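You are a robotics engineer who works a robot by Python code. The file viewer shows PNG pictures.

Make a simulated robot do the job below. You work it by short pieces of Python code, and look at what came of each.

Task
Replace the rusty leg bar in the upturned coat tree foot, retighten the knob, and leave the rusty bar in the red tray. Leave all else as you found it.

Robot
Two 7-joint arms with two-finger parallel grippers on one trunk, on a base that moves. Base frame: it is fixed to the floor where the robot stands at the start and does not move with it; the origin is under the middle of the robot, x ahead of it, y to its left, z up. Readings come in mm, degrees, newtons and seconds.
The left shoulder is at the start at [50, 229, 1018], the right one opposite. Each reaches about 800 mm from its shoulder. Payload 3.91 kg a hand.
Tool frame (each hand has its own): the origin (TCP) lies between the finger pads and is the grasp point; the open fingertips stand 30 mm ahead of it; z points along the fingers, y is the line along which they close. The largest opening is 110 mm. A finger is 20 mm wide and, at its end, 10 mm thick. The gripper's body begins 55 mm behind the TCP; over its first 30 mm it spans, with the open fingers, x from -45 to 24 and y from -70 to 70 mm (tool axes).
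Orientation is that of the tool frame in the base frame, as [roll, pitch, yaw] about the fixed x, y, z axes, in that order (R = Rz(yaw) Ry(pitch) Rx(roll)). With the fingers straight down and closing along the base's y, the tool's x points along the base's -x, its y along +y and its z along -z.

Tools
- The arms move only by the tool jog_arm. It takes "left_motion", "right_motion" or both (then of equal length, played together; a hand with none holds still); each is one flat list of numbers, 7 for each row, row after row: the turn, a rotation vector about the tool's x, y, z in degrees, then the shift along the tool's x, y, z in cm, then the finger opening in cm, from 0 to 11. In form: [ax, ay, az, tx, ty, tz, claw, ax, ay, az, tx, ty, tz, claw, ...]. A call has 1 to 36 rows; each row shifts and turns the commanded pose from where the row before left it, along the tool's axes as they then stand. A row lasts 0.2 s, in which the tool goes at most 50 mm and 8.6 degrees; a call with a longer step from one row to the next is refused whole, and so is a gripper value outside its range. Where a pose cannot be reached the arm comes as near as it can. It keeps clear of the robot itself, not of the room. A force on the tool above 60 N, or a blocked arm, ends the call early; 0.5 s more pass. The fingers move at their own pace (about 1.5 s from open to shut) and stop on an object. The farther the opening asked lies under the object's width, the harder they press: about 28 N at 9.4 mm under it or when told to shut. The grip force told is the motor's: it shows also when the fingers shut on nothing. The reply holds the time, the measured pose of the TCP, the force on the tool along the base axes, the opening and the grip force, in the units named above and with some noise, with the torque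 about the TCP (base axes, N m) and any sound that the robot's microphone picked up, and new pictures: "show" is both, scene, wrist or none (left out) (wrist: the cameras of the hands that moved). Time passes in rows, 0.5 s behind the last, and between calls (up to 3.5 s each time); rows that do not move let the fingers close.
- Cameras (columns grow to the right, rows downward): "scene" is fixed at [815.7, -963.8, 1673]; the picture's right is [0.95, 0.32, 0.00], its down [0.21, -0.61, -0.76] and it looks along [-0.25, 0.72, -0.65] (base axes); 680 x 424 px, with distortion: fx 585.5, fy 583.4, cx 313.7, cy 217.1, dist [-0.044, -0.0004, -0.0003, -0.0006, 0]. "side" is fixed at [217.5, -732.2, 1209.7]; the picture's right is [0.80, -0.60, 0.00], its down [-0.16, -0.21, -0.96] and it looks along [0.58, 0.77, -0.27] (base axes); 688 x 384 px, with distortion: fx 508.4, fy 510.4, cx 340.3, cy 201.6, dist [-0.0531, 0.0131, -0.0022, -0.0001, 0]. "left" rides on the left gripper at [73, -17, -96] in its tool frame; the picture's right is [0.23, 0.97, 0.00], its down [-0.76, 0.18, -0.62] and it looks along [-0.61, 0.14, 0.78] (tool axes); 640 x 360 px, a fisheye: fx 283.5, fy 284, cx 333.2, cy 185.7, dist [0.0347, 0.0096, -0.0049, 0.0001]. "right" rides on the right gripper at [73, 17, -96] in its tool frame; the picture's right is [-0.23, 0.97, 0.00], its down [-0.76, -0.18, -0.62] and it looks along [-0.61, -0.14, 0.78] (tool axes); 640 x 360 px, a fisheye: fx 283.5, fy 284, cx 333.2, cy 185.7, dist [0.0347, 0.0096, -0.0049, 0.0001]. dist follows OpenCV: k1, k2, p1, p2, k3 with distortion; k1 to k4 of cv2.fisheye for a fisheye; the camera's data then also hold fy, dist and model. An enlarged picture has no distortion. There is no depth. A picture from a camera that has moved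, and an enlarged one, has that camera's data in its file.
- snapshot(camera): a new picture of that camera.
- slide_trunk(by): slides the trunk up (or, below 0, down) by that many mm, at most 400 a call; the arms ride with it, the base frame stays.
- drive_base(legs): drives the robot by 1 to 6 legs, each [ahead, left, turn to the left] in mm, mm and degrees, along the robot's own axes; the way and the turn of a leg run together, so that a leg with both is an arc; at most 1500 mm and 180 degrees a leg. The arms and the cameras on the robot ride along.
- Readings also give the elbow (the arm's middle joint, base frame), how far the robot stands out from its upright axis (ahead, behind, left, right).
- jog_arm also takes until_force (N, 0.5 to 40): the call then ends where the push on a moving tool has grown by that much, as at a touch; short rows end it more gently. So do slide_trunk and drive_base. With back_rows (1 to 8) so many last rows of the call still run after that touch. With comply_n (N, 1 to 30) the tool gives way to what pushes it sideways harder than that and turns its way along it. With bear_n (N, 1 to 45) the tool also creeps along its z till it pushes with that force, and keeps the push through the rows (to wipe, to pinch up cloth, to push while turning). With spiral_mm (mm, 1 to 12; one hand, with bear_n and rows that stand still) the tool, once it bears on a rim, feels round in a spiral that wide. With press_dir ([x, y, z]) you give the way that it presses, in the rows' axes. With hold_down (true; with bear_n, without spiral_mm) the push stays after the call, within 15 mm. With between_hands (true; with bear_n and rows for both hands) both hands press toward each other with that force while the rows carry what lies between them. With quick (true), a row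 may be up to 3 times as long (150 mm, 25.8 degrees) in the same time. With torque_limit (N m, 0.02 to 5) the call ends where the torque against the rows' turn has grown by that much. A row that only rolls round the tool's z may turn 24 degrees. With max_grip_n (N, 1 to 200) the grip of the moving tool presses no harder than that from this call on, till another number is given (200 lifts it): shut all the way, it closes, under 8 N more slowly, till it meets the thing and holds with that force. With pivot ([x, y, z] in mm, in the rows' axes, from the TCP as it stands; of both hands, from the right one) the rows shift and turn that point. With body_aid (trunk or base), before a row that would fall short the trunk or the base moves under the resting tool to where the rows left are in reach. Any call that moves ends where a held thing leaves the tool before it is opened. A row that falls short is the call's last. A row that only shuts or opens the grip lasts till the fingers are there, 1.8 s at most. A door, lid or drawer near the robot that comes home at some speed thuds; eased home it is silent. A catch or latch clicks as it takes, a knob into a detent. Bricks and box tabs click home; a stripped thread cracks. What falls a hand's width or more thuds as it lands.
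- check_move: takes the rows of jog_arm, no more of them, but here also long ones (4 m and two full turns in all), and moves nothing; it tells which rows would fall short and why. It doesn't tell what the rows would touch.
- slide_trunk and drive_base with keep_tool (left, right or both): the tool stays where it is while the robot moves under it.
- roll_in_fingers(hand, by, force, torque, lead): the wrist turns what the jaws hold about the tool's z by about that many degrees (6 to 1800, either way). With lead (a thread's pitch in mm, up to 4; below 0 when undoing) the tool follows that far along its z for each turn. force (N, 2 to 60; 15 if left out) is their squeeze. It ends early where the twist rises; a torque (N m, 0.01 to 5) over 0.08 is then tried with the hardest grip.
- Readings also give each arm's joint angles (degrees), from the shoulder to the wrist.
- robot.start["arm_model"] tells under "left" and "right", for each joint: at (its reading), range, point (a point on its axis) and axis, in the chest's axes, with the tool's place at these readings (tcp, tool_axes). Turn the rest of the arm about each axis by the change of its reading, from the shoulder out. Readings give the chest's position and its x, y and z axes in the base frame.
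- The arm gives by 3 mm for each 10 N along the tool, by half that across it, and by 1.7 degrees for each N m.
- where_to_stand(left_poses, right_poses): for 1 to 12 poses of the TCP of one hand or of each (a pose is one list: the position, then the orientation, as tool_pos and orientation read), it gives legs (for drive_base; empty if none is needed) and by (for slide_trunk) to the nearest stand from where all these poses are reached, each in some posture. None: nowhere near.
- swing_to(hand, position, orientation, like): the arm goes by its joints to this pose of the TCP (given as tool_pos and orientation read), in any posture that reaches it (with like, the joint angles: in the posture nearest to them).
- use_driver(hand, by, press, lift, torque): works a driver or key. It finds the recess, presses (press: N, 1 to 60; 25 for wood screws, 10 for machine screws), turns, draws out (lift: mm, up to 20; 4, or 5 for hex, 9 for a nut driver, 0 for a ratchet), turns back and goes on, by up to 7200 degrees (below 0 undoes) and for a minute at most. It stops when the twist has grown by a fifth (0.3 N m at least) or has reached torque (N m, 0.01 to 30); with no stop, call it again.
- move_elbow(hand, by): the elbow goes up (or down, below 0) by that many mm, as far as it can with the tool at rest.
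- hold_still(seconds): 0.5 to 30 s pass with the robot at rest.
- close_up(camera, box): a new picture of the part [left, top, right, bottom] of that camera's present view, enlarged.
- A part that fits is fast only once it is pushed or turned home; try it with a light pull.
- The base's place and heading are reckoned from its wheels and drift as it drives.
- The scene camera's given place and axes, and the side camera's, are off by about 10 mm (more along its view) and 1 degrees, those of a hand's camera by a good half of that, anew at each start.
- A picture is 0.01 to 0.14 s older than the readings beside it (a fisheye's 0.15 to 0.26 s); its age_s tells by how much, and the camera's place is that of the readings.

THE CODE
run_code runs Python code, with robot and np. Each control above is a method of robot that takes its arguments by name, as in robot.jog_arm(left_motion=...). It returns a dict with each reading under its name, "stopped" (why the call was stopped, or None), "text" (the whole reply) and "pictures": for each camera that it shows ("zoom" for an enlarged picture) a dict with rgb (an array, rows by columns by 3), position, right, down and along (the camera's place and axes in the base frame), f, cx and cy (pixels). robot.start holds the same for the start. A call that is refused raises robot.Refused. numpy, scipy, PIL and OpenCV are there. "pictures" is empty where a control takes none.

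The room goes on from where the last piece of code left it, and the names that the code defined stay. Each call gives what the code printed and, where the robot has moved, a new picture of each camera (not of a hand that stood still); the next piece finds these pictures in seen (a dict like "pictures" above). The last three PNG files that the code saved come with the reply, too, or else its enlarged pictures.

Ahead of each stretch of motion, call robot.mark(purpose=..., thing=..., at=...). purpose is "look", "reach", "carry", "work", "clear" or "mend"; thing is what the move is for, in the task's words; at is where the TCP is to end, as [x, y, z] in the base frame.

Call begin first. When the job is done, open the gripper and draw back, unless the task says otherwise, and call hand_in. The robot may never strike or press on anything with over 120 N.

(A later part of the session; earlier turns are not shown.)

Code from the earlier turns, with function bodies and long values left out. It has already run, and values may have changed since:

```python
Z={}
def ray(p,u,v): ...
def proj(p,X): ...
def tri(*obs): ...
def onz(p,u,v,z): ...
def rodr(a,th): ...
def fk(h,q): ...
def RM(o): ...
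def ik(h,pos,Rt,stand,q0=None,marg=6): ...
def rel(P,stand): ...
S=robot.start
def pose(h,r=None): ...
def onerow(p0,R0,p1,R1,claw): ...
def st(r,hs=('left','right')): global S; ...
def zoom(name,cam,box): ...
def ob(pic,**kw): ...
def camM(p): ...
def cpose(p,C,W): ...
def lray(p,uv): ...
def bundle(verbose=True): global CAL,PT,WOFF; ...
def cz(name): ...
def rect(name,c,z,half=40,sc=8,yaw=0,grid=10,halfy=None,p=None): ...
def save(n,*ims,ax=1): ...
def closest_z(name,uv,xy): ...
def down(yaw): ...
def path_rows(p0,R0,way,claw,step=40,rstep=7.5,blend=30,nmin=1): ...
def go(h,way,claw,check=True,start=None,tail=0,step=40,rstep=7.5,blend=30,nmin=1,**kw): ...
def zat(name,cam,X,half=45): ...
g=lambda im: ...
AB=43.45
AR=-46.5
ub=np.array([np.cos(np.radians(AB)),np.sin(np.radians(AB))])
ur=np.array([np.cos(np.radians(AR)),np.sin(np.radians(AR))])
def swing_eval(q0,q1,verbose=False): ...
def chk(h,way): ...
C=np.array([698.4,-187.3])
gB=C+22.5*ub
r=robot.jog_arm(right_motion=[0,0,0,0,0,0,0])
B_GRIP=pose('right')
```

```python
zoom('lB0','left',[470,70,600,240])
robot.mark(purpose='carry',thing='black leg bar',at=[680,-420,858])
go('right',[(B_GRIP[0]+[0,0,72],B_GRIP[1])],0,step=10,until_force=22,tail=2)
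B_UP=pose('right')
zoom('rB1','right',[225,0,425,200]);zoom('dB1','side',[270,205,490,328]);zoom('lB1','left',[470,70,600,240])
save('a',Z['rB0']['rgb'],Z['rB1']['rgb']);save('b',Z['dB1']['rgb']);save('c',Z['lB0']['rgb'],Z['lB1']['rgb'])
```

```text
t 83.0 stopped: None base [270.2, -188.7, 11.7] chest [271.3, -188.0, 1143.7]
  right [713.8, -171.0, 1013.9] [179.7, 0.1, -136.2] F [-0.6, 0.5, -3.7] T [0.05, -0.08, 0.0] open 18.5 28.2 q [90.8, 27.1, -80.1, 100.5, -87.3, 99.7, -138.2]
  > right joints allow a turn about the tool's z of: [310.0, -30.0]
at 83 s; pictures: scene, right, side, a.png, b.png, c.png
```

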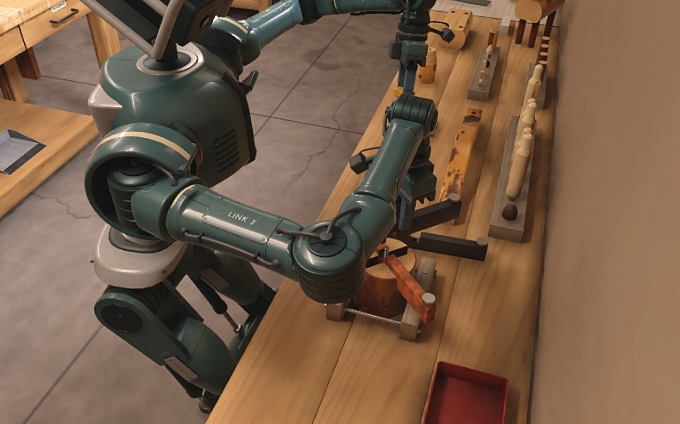

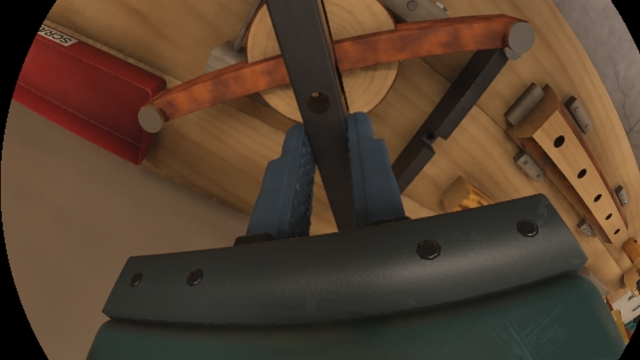

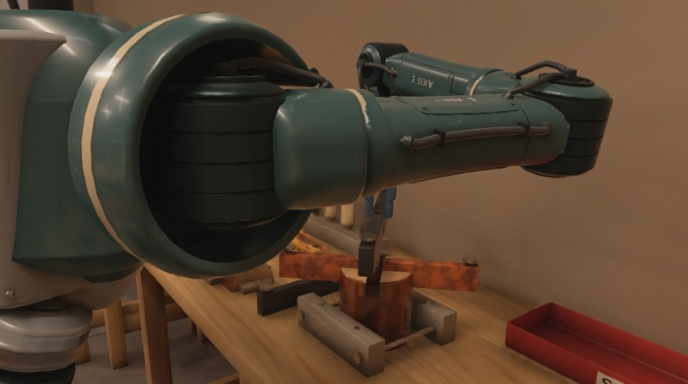

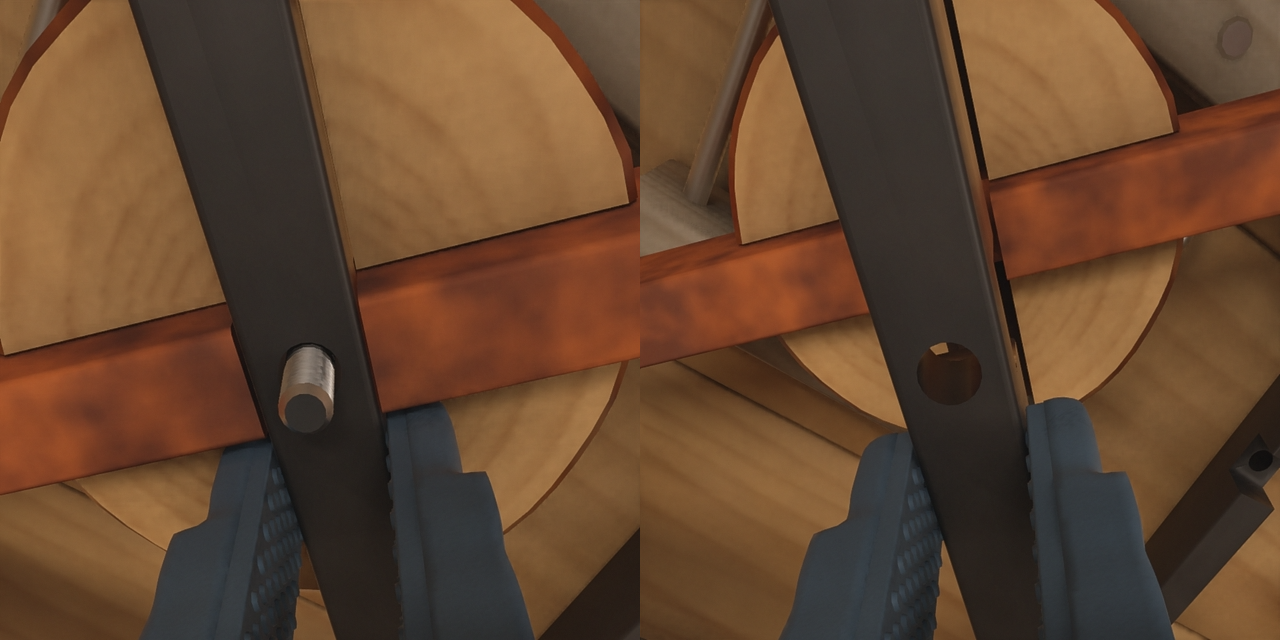

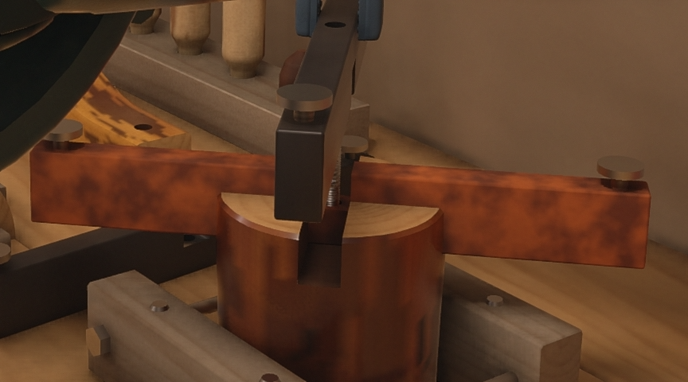

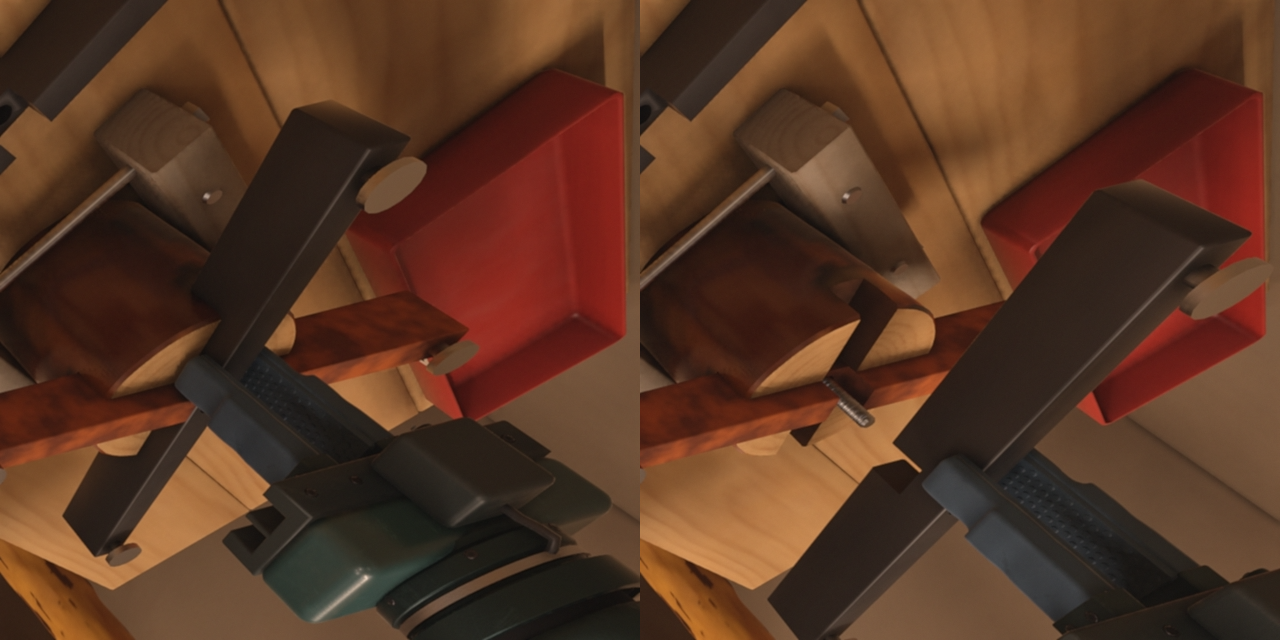

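```python
Rset=RM([0,0,-12])@B_GRIP[1]
robot.mark(purpose='carry',thing='black leg bar',at=[675,-430,856])
go('right',[((675,-430,1005),Rset),((675,-430,868),Rset)],0,step=35,blend=45)
go('right',[((675,-430,853),Rset)],0,step=2,until_force=4,tail=0)
zoom('rB2','right',[225,0,425,200]);zoom('dB2','side',[400,230,688,384])
```

```text
t 85.9 stopped: None base [270.2, -188.7, 11.7] chest [271.6, -187.4, 1142.8]
  right [675.8, -430.4, 868.9] [179.8, 0.3, -148.4] F [-0.4, -0.4, -4.0] T [0.06, -0.07, 0.0] open 18.5 27.7 q [72.7, 77.1, -88.5, 124.3, -101.9, 79.3, -151.6]
  > right joints allow a turn about the tool's z of: [320.0, -20.0]
t 88.3 stopped: stopped in row 10 (right hand): the force on the tool changed by as much as was asked; the commanded pose now lies on the row's line, as far along as the tool got base [270.2, -188.7, 11.7] chest [271.4, -187.3, 1142.7]
  right [674.6, -430.9, 856.4] [179.7, -0.2, -148.3] F [-0.9, -0.7, -2.8] T [0.11, -0.15, 0.0] open 18.5 27.8 q [71.2, 76.5, -89.2, 123.5, -103.2, 77.9, -151.6]
  > right joints allow a turn about the tool's z of: [320.0, -20.0]
  > stopped in row 10 (right hand): the force on the tool changed by as much as was asked; the commanded pose now lies on the row's line, as far along as the tool got
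at 88 s; pictures: scene, right, side, 227_zoom.png, 228_zoom.png
```

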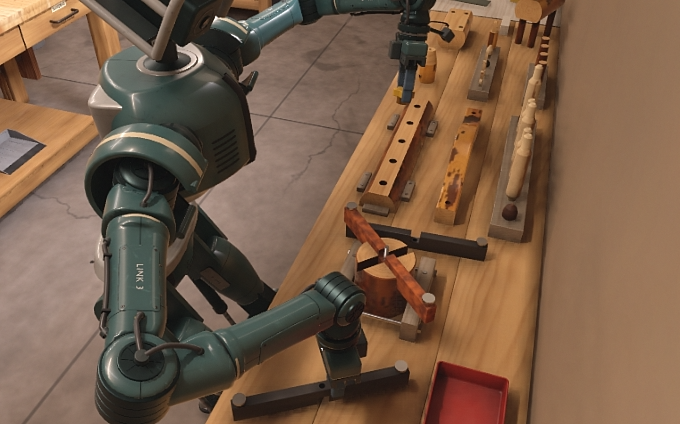

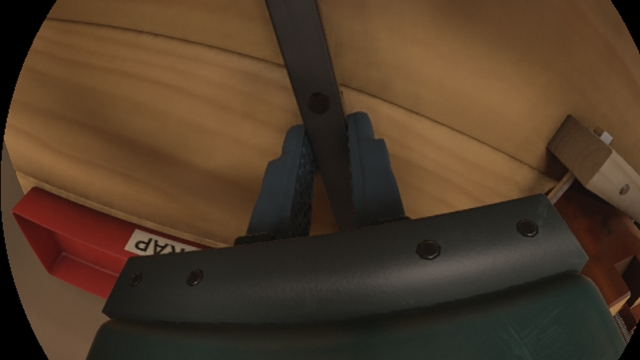

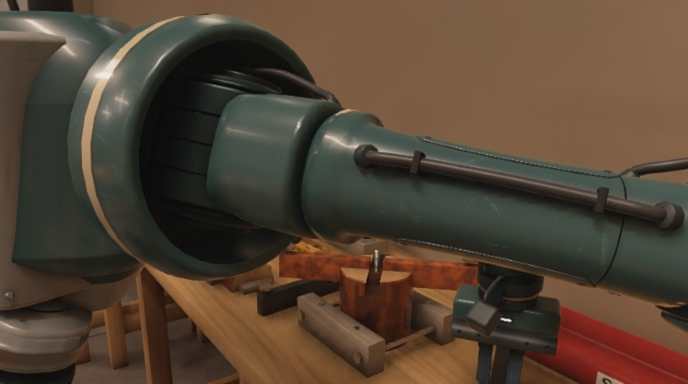

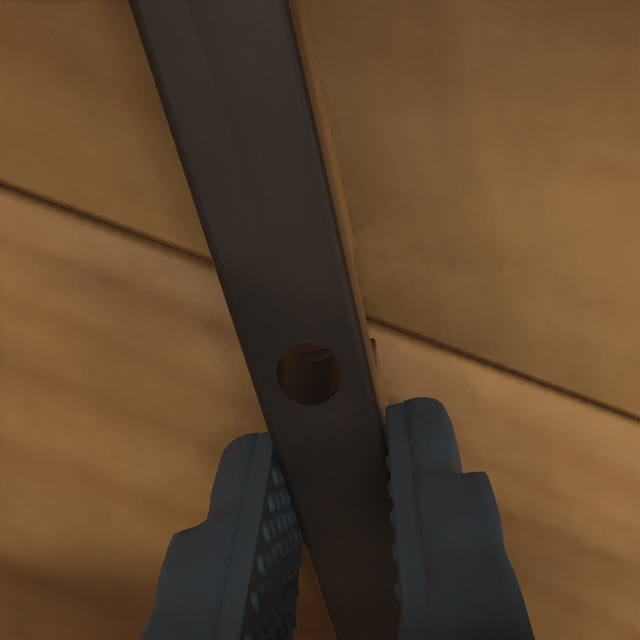

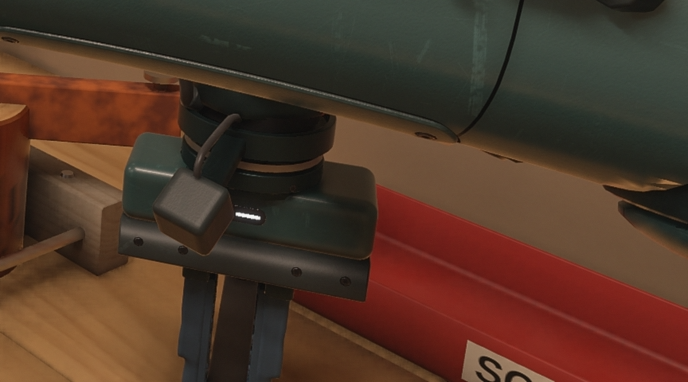

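```python
robot.mark(purpose='clear',thing='black leg bar',at=[675,-431,856])
r=robot.jog_arm(right_motion=[0,0,0,0,0,0.04,0, 0,0,0,0,0,0,3.6]);st(r,('right',))
B_SET=pose('right');zoom('rB3','right',[225,0,425,200])
gR=C+22.5*ur
robot.mark(purpose='reach',thing='rusty leg bar',at=[*map(float,gR),942])
go('right',[(B_SET[0]+[0,0,45],B_SET[1]),((680,-405,1000),down(195)),((*gR,1000),down(180+AR)),((*gR,968),down(180+AR))],36,step=35,blend=40)
zat('r12','right',(*C,924),95)
save('a',rect('r12',C,924.5,60,7,yaw=AR,halfy=45));save('b',Z['rB2']['rgb'],Z['rB3']['rgb'])
```

```text
t 89.0 stopped: None base [270.2, -188.7, 11.7] chest [271.4, -187.3, 1142.8]
  right [674.7, -430.2, 856.4] [179.7, -0.1, -148.3] F [0.3, 0.4, 0.5] T [-0.04, -0.02, -0.03] open 35.5 0.1 q [71.1, 76.5, -89.2, 123.6, -103.4, 77.8, -151.5]
  > right joints allow a turn about the tool's z of: [320.0, -20.0]
t 92.5 stopped: None base [270.2, -188.7, 11.7] chest [271.9, -188.3, 1141.9]
  right [712.8, -203.5, 967.0] [-179.8, -0.2, 133.7] F [-0.1, 0.1, -0.1] T [-0.02, 0.02, 0.04] open 35.5 0.0 q [87.1, 33.6, -83.6, 105.9, -90.9, 95.2, -49.7]
  > right joints allow a turn about the tool's z of: [220.0, -120.0]
at 92 s; pictures: scene, right, side, a.png, b.png
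```

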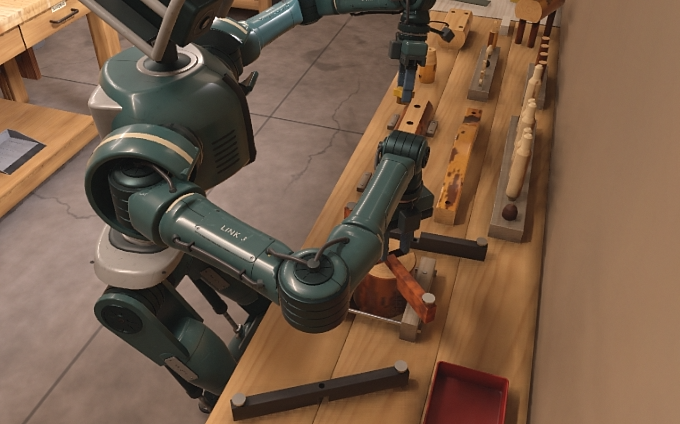

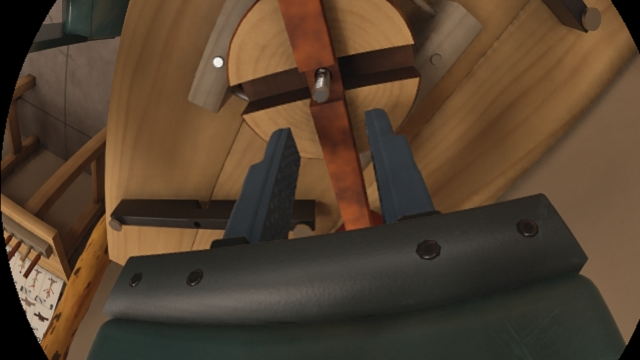

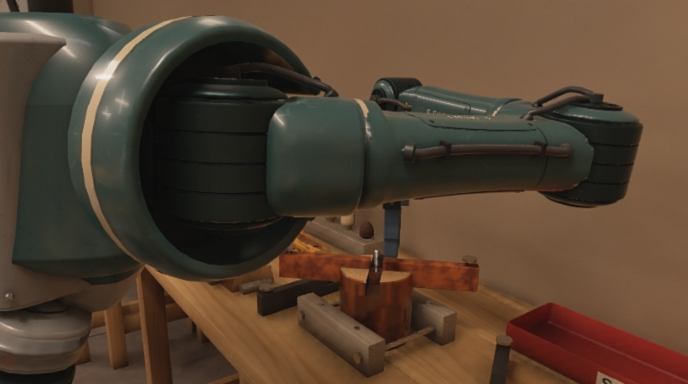

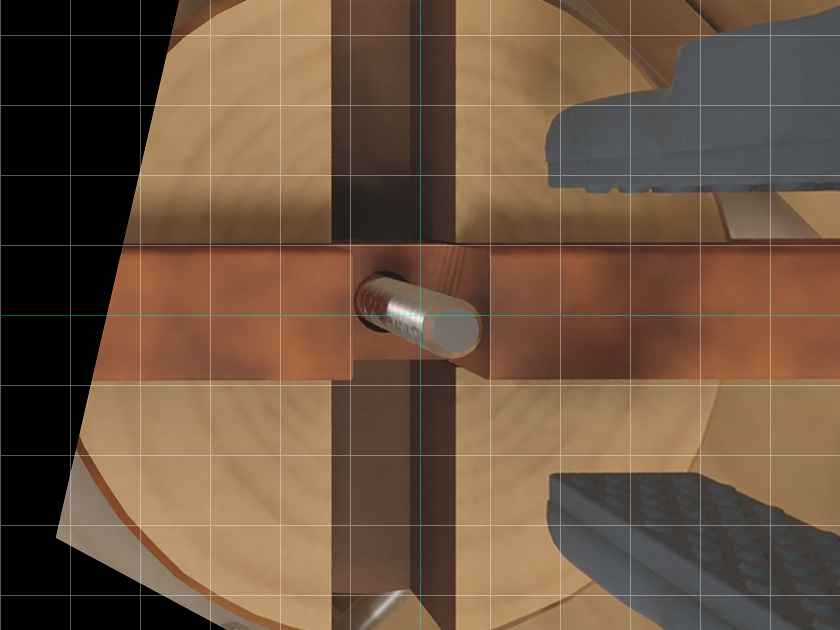

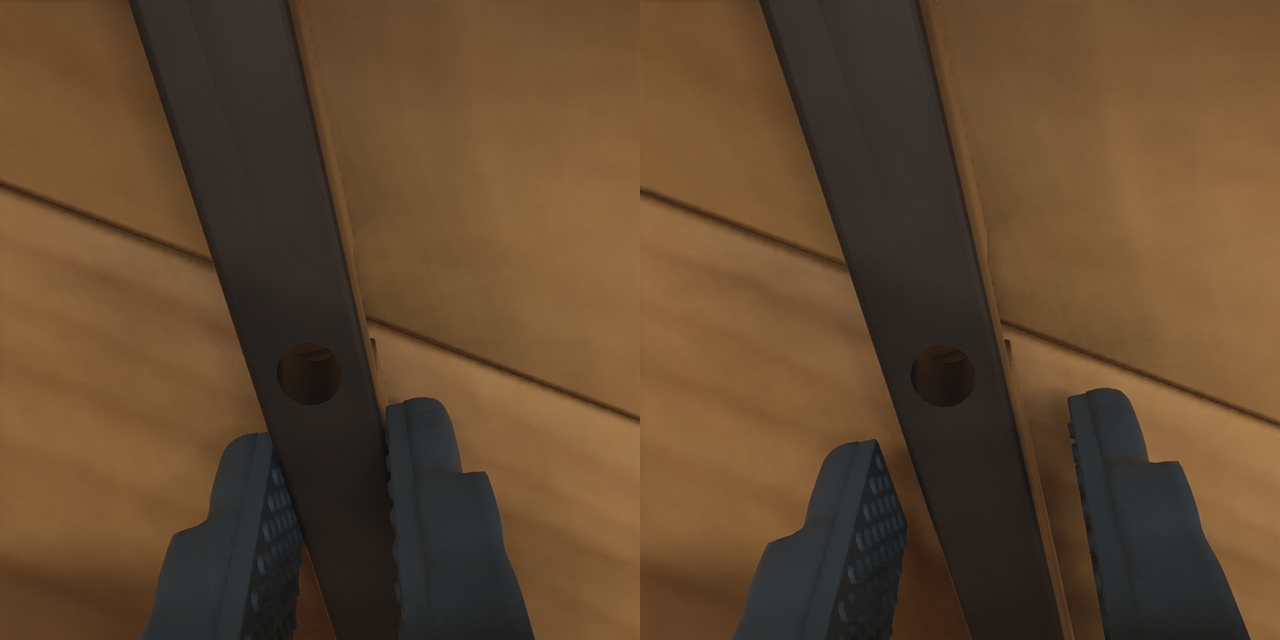

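```python
go('right',[((*gR,942.3),down(180+AR))],(36,28),step=10,until_force=8)
assert S['stopped'] is None
r=robot.jog_arm(right_motion=[0,0,0,0,0,0,0]);st(r,('right',))
R_GRIP=pose('right')
zoom('rR0','right',[225,0,425,200]);zoom('dR0','side',[270,205,490,328]);zoom('dR0c','side',[318,215,432,279]);zoom('lR0','left',[470,110,600,240])
assert 16<S['right_opening']<21
robot.mark(purpose='carry',thing='rusty leg bar',at=[886,-535,860])
go('right',[(R_GRIP[0]+[0,0,68],R_GRIP[1])],0,step=10,until_force=22,tail=2)
R_UP=pose('right')
zoom('rR1','right',[225,0,425,200]);zoom('dR1','side',[270,205,490,328]);zoom('dR1c','side',[318,215,432,279]);zoom('lR1','left',[470,110,600,240])
save('a',Z['rR0']['rgb'],Z['rR1']['rgb']);save('b',Z['dR0']['rgb'],Z['dR1']['rgb']);save('c',Z['lR0']['rgb'],Z['lR1']['rgb'])
print('tray',[onz(cz('r6'),*uv,838.5) for uv in[(579,284),(567,416),(120,419),(70,287)]])
```

```text
t 94.2 stopped: None base [270.2, -188.7, 11.7] chest [272.0, -188.2, 1141.9]
  right [714.6, -203.9, 942.2] [179.9, 0.3, 133.6] F [-0.2, 0.0, -1.7] T [-0.01, 0.01, 0.04] open 27.4 0.0 q [84.7, 33.7, -85.3, 106.0, -94.0, 93.0, -49.8]
  > right joints allow a turn about the tool's z of: [220.0, -120.0]
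t 95.0 stopped: None base [270.2, -188.7, 11.7] chest [271.9, -188.3, 1141.9]
  right [714.6, -203.9, 942.2] [179.9, 0.3, 133.6] F [0.8, -0.7, -0.7] T [0.02, 0.01, -0.01] open 18.7 28.3 q [84.7, 33.6, -85.3, 106.0, -94.0, 93.0, -49.8]
  > right joints allow a turn about the tool's z of: [220.0, -120.0]
t 98.4 stopped: None base [270.2, -188.7, 11.7] chest [272.2, -188.2, 1141.9]
  right [715.6, -204.0, 1009.5] [180.0, 0.4, 133.6] F [-1.0, -0.3, -5.1] T [-0.06, -0.06, -0.04] open 18.7 27.9 q [91.0, 32.8, -80.6, 105.0, -86.9, 99.6, -49.3]
  > right joints allow a turn about the tool's z of: [220.0, -120.0]
tray [array([ 830.8, -333.6,  838.5]), array([ 946.47, -334.73,  838.5 ]), array([ 940.23, -712.28,  838.5 ]), array([ 823.71, -709.18,  838.5 ])]
at 98 s; pictures: scene, right, side, a.png, b.png, c.png
```

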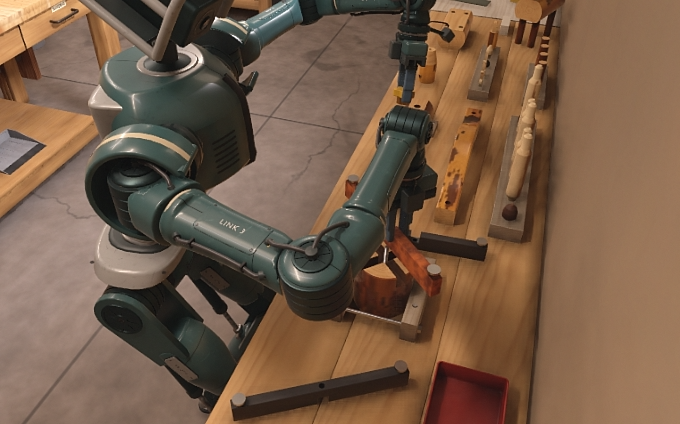

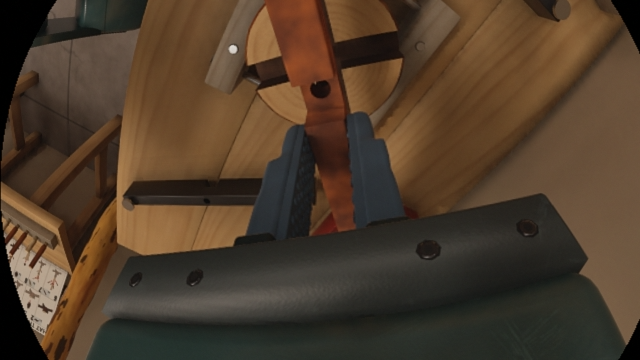

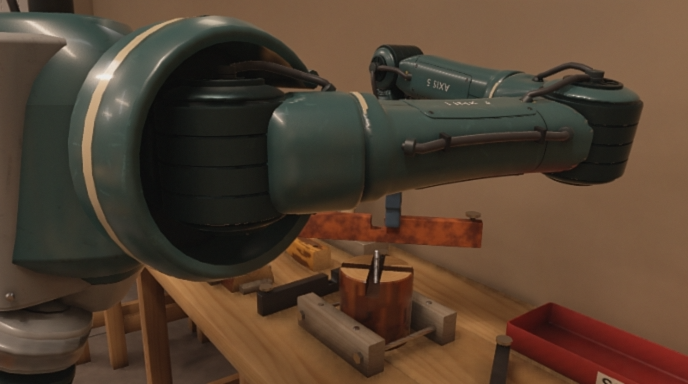

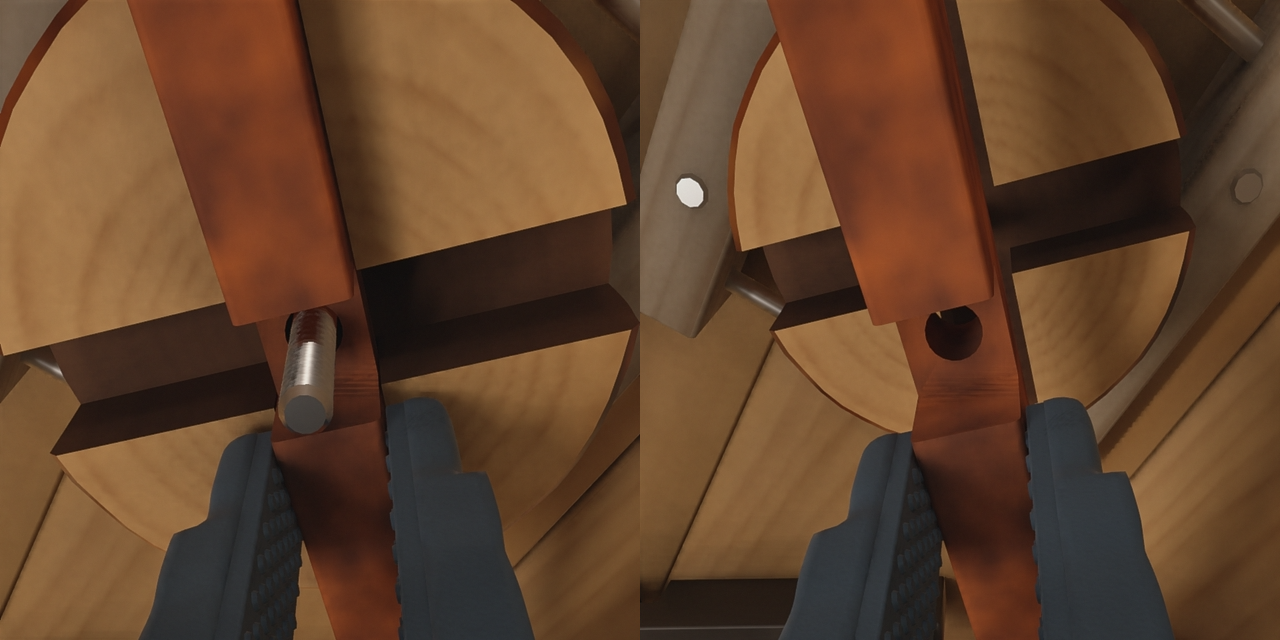

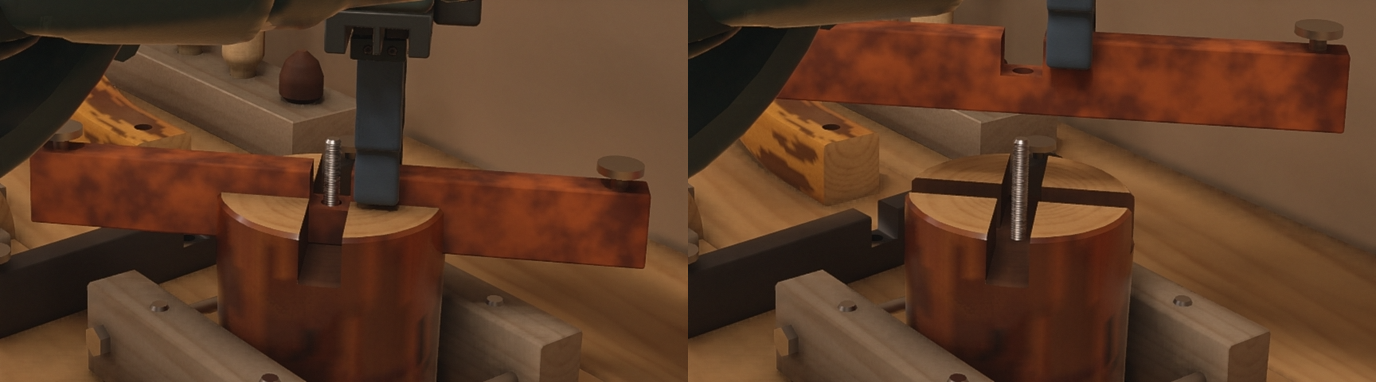

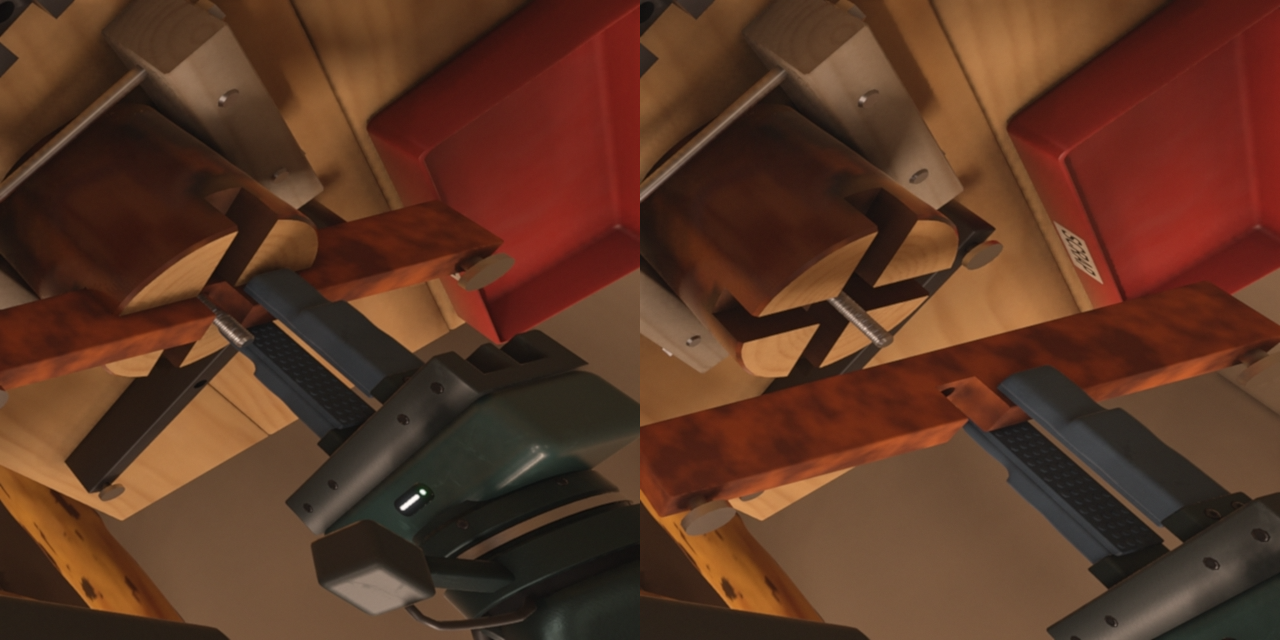

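```python
Rtr=RM([0,0,-44.5])@R_GRIP[1]
robot.mark(purpose='carry',thing='rusty leg bar',at=[880,-541,859])
go('right',[((880,-541,1005),Rtr),((880,-541,910),Rtr)],0,step=35,blend=45)
Z['P4right']=dict(robot.snapshot(camera='right')['pictures']['right'],cam='right',tool=pose('right'))
zoom('s10','scene',[370,300,570,424])
```

```text
t 102.6 stopped: None base [270.2, -188.7, 11.7] chest [271.9, -188.5, 1142.7]
  right [875.8, -540.7, 909.5] [-179.6, 0.0, 89.0] F [-0.9, -0.4, -4.0] T [-0.06, 0.01, -0.02] open 18.7 28.1 q [81.1, 59.8, -83.9, 67.5, -93.4, 87.1, -69.7]
  > right joints allow a turn about the tool's z of: [240.0, -100.0]
at 103 s; pictures: scene, right, side, 254_zoom.png
```

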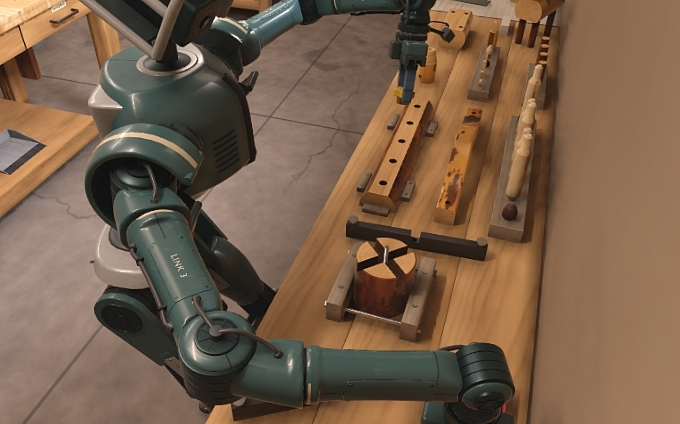

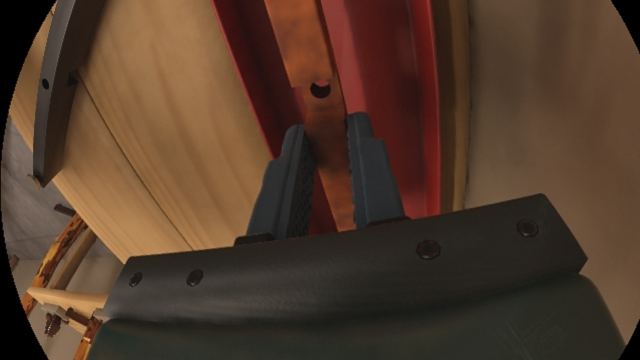

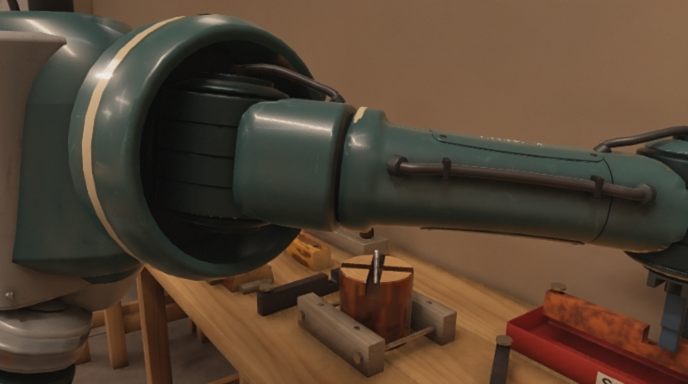

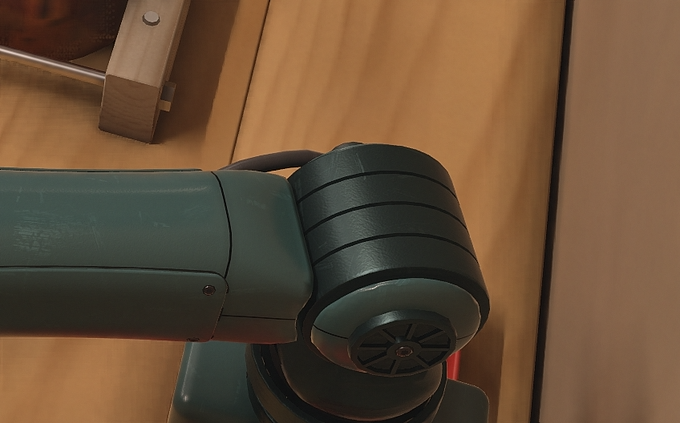

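```python
p,Rm=pose('right')
Rt2=down(89)
rows=path_rows(p,Rm,[((877,-541,866),Rt2)],0,step=10)+[0,0,0,0,0,.2,0]*7
r=robot.jog_arm(right_motion=rows,until_force=4.5);st(r,('right',))
print(robot.hold_still(seconds=0.5)['right_ft_force'])
```

```text
t 106.0 stopped: stopped in row 12 (right hand): the force on the tool changed by as much as was asked; the commanded pose now lies on the row's line, as far along as the tool got base [270.2, -188.7, 11.7] chest [271.7, -188.4, 1142.7]
  right [878.2, -541.3, 860.2] [179.6, 0.0, 89.1] F [0.8, -0.4, -2.3] T [-0.14, 0.02, 0.02] open 18.7 27.8 q [75.7, 58.4, -84.6, 65.0, -94.1, 80.4, -70.7]
  > right joints allow a turn about the tool's z of: [240.0, -100.0]
  > stopped in row 12 (right hand): the force on the tool changed by as much as was asked; the commanded pose now lies on the row's line, as far along as the tool got
[0.0, -0.3, -2.9]
at 107 s; pictures: scene, right, side
```

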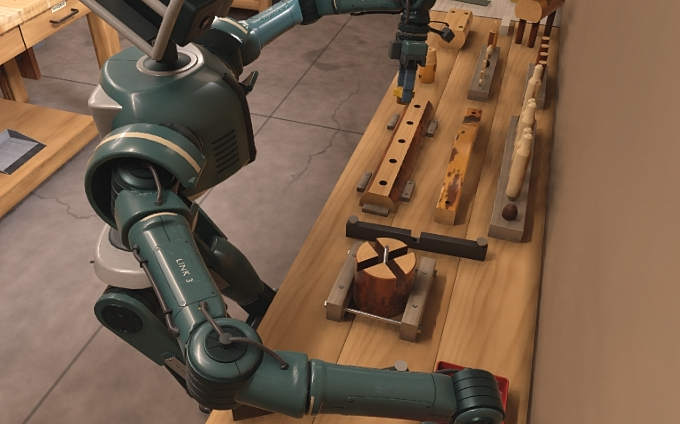

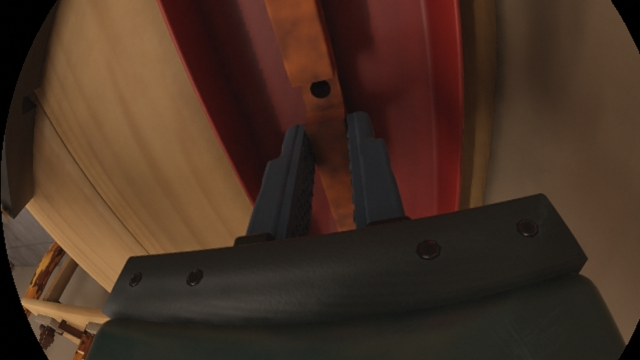

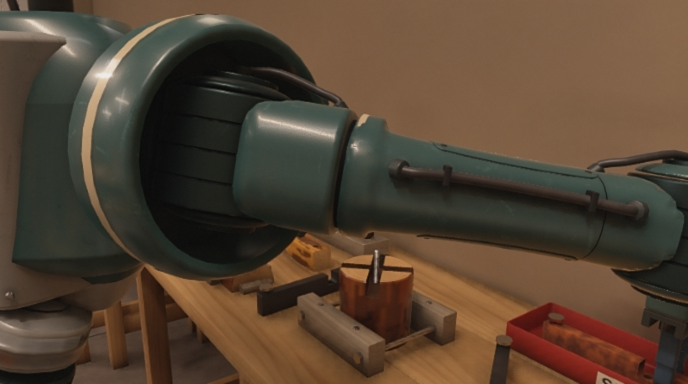

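```python
robot.mark(purpose='clear',thing='rusty leg bar',at=[878,-541,860])
r=robot.jog_arm(right_motion=[0,0,0,0,0,0.07,0, 0,0,0,0,0,0,3.6]);st(r,('right',))
p,Rm=pose('right')
CS=(PT['spareA']+PT['spareB'])[:2]/2;dv=(PT['spareB']-PT['spareA'])[:2];AS=np.degrees(np.arctan2(dv[1],dv[0]));us=dv/np.linalg.norm(dv);gS=CS+22.5*us
robot.mark(purpose='reach',thing='new leg bar',at=[*map(float,gS),857])
go('right',[(p+[0,0,60],Rm),((850,-440,1010),down(110)),((*gS,1010),down(180+AS)),((*gS,885),down(180+AS))],36,step=38,blend=55)
zat('r13','right',(*CS,839),95)
save('a',rect('r13',CS,839,60,7,yaw=AS,halfy=45))
```

```text
t 107.7 stopped: None base [270.2, -188.7, 11.7] chest [271.6, -188.4, 1142.7]
  right [878.9, -541.9, 859.1] [179.6, 0.0, 89.1] F [-0.3, 1.8, -0.1] T [-0.01, -0.02, 0.0] open 35.7 0.0 q [75.6, 58.3, -84.6, 64.8, -94.1, 80.3, -70.8]
  > right joints allow a turn about the tool's z of: [240.0, -100.0]
t 112.5 stopped: None base [270.2, -188.7, 11.7] chest [271.6, -188.3, 1142.9]
  right [754.5, -19.9, 884.9] [179.9, -0.3, -177.3] F [0.8, 0.0, -0.1] T [0.01, -0.04, 0.02] open 35.7 0.1 q [81.3, -3.3, -89.6, 59.4, -97.6, 86.4, -108.2]
  > right joints allow a turn about the tool's z of: [280.0, -60.0]
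at 113 s; pictures: scene, right, side, a.png
```

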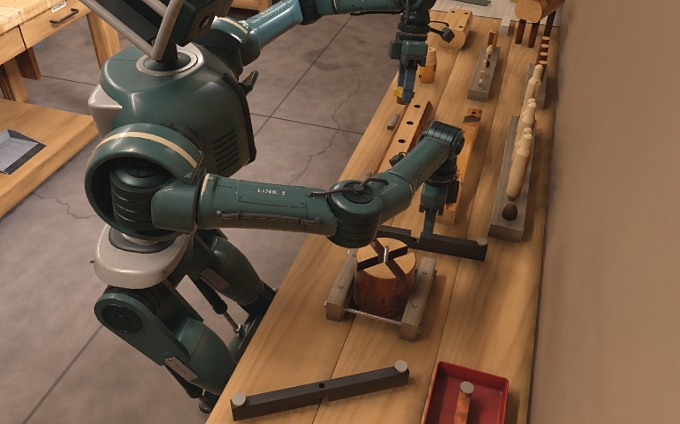

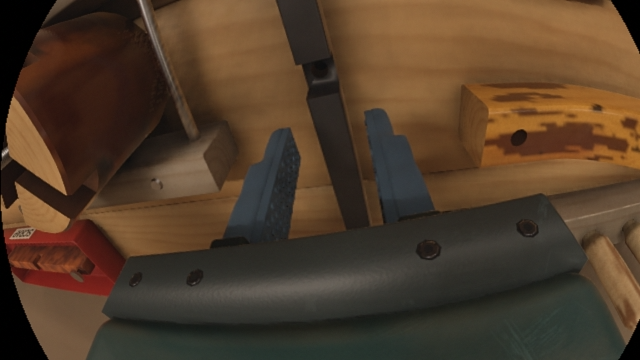

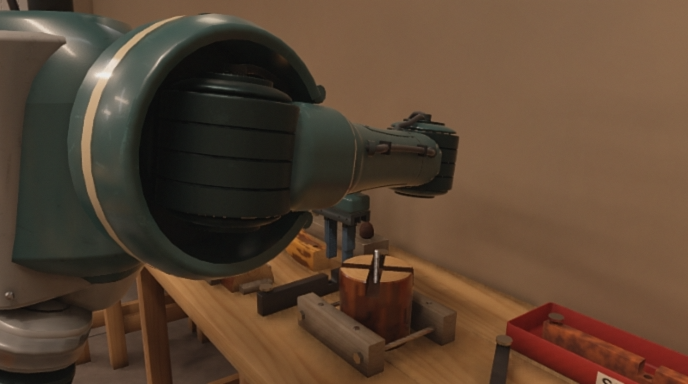

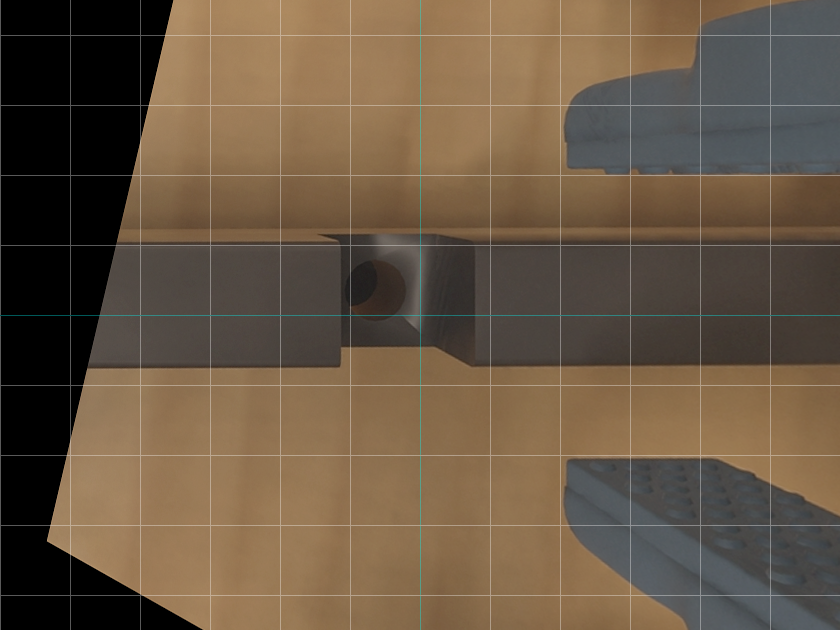

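```python
ns=np.array([-us[1],us[0]]);CS2=CS-1.6*us+1.5*ns;gS=CS2+23*us
go('right',[((*gS,856.3),down(180+AS+.25))],(36,28),step=10,until_force=8)
assert S['stopped'] is None
r=robot.jog_arm(right_motion=[0,0,0,0,0,0,0]);st(r,('right',))
N_GRIP=pose('right')
zoom('rN0','right',[225,0,425,200]);save('a',Z['rR0']['rgb'],Z['rN0']['rgb'])
```

```text
t 114.1 stopped: None base [270.2, -188.7, 11.7] chest [271.6, -188.3, 1142.9]
  right [753.7, -22.0, 855.2] [-179.9, 0.1, -176.7] F [-0.9, 0.2, -0.3] T [-0.04, -0.02, 0.02] open 29.9 0.0 q [78.8, -3.6, -91.5, 58.6, -99.3, 83.8, -108.7]
  > right joints allow a turn about the tool's z of: [300.0, -60.0]
t 114.9 stopped: None base [270.2, -188.7, 11.7] chest [271.6, -188.4, 1142.9]
  right [753.8, -22.3, 855.3] [-179.9, 0.2, -176.8] F [0.4, -1.0, 0.3] T [-0.01, 0.01, -0.01] open 18.8 28.5 q [78.8, -3.5, -91.5, 58.6, -99.3, 83.8, -108.7]
  > right joints allow a turn about the tool's z of: [300.0, -60.0]
at 115 s; pictures: scene, right, side, a.png
```

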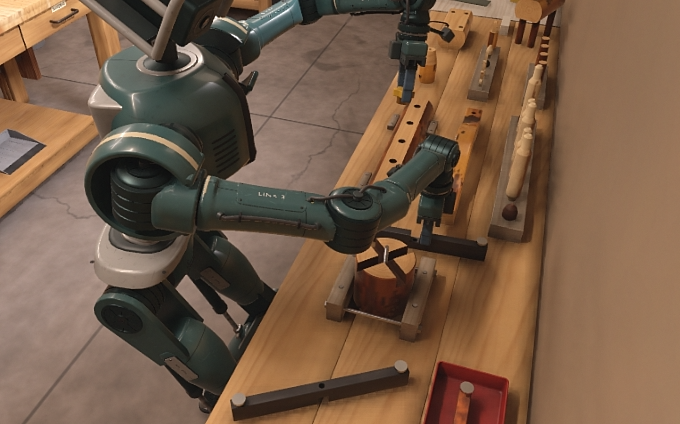

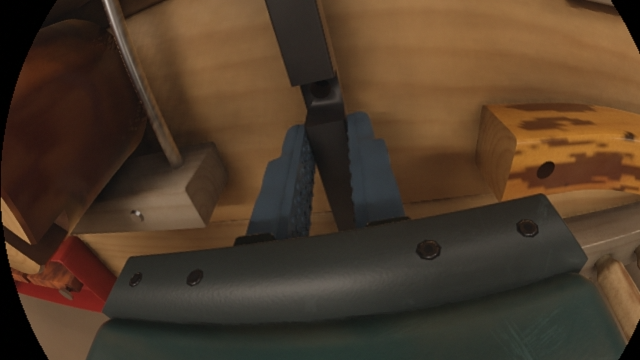

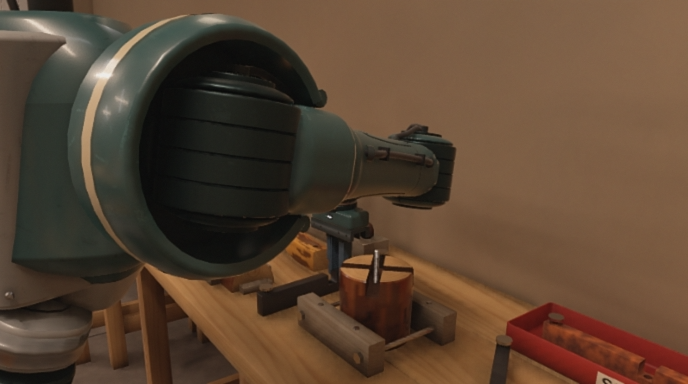

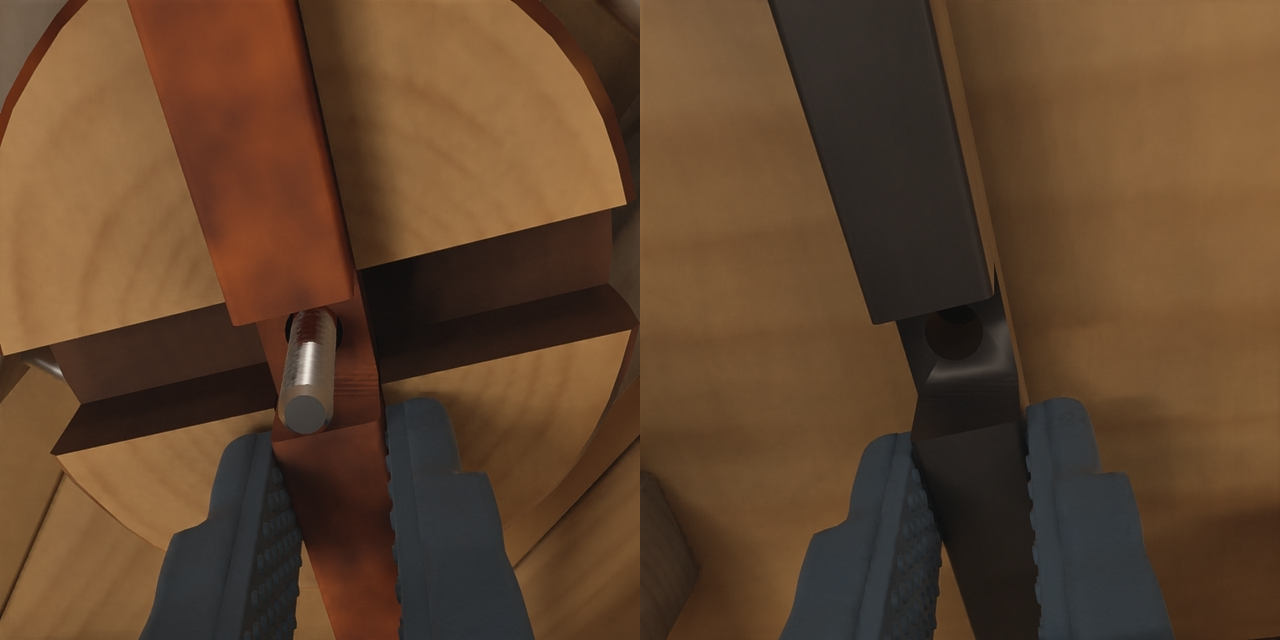

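```python
robot.mark(purpose='carry',thing='new leg bar',at=[float(x) for x in R_GRIP[0]])
go('right',[(N_GRIP[0]+[0,0,165],N_GRIP[1]),(R_GRIP[0]+[0,0,80],R_GRIP[1]),(R_GRIP[0]+[0,0,63],R_GRIP[1])],0,step=25,rstep=6,blend=40,tail=2)
zoom('rN1','right',[225,0,425,200]);zoom('dN1','side',[270,205,490,328])
save('a',Z['rR1']['rgb'],Z['rN1']['rgb']);save('b',Z['dR1']['rgb'],Z['dN1']['rgb'],ax=0)
save('c',rect('rR0',C,909.5,55,6,yaw=AR),rect('rN1',C,909.5,55,6,yaw=AR))
```

```text
t 119.0 stopped: None base [270.2, -188.7, 11.7] chest [271.8, -188.4, 1142.9]
  right [714.7, -202.5, 1006.1] [179.8, 0.4, 133.5] F [0.2, -0.5, -4.2] T [-0.07, -0.09, -0.01] open 18.8 27.7 q [90.5, 32.6, -81.0, 104.8, -87.5, 98.9, -49.4]
  > right joints allow a turn about the tool's z of: [220.0, -120.0]
at 119 s; pictures: scene, right, side, a.png, b.png, c.png
```

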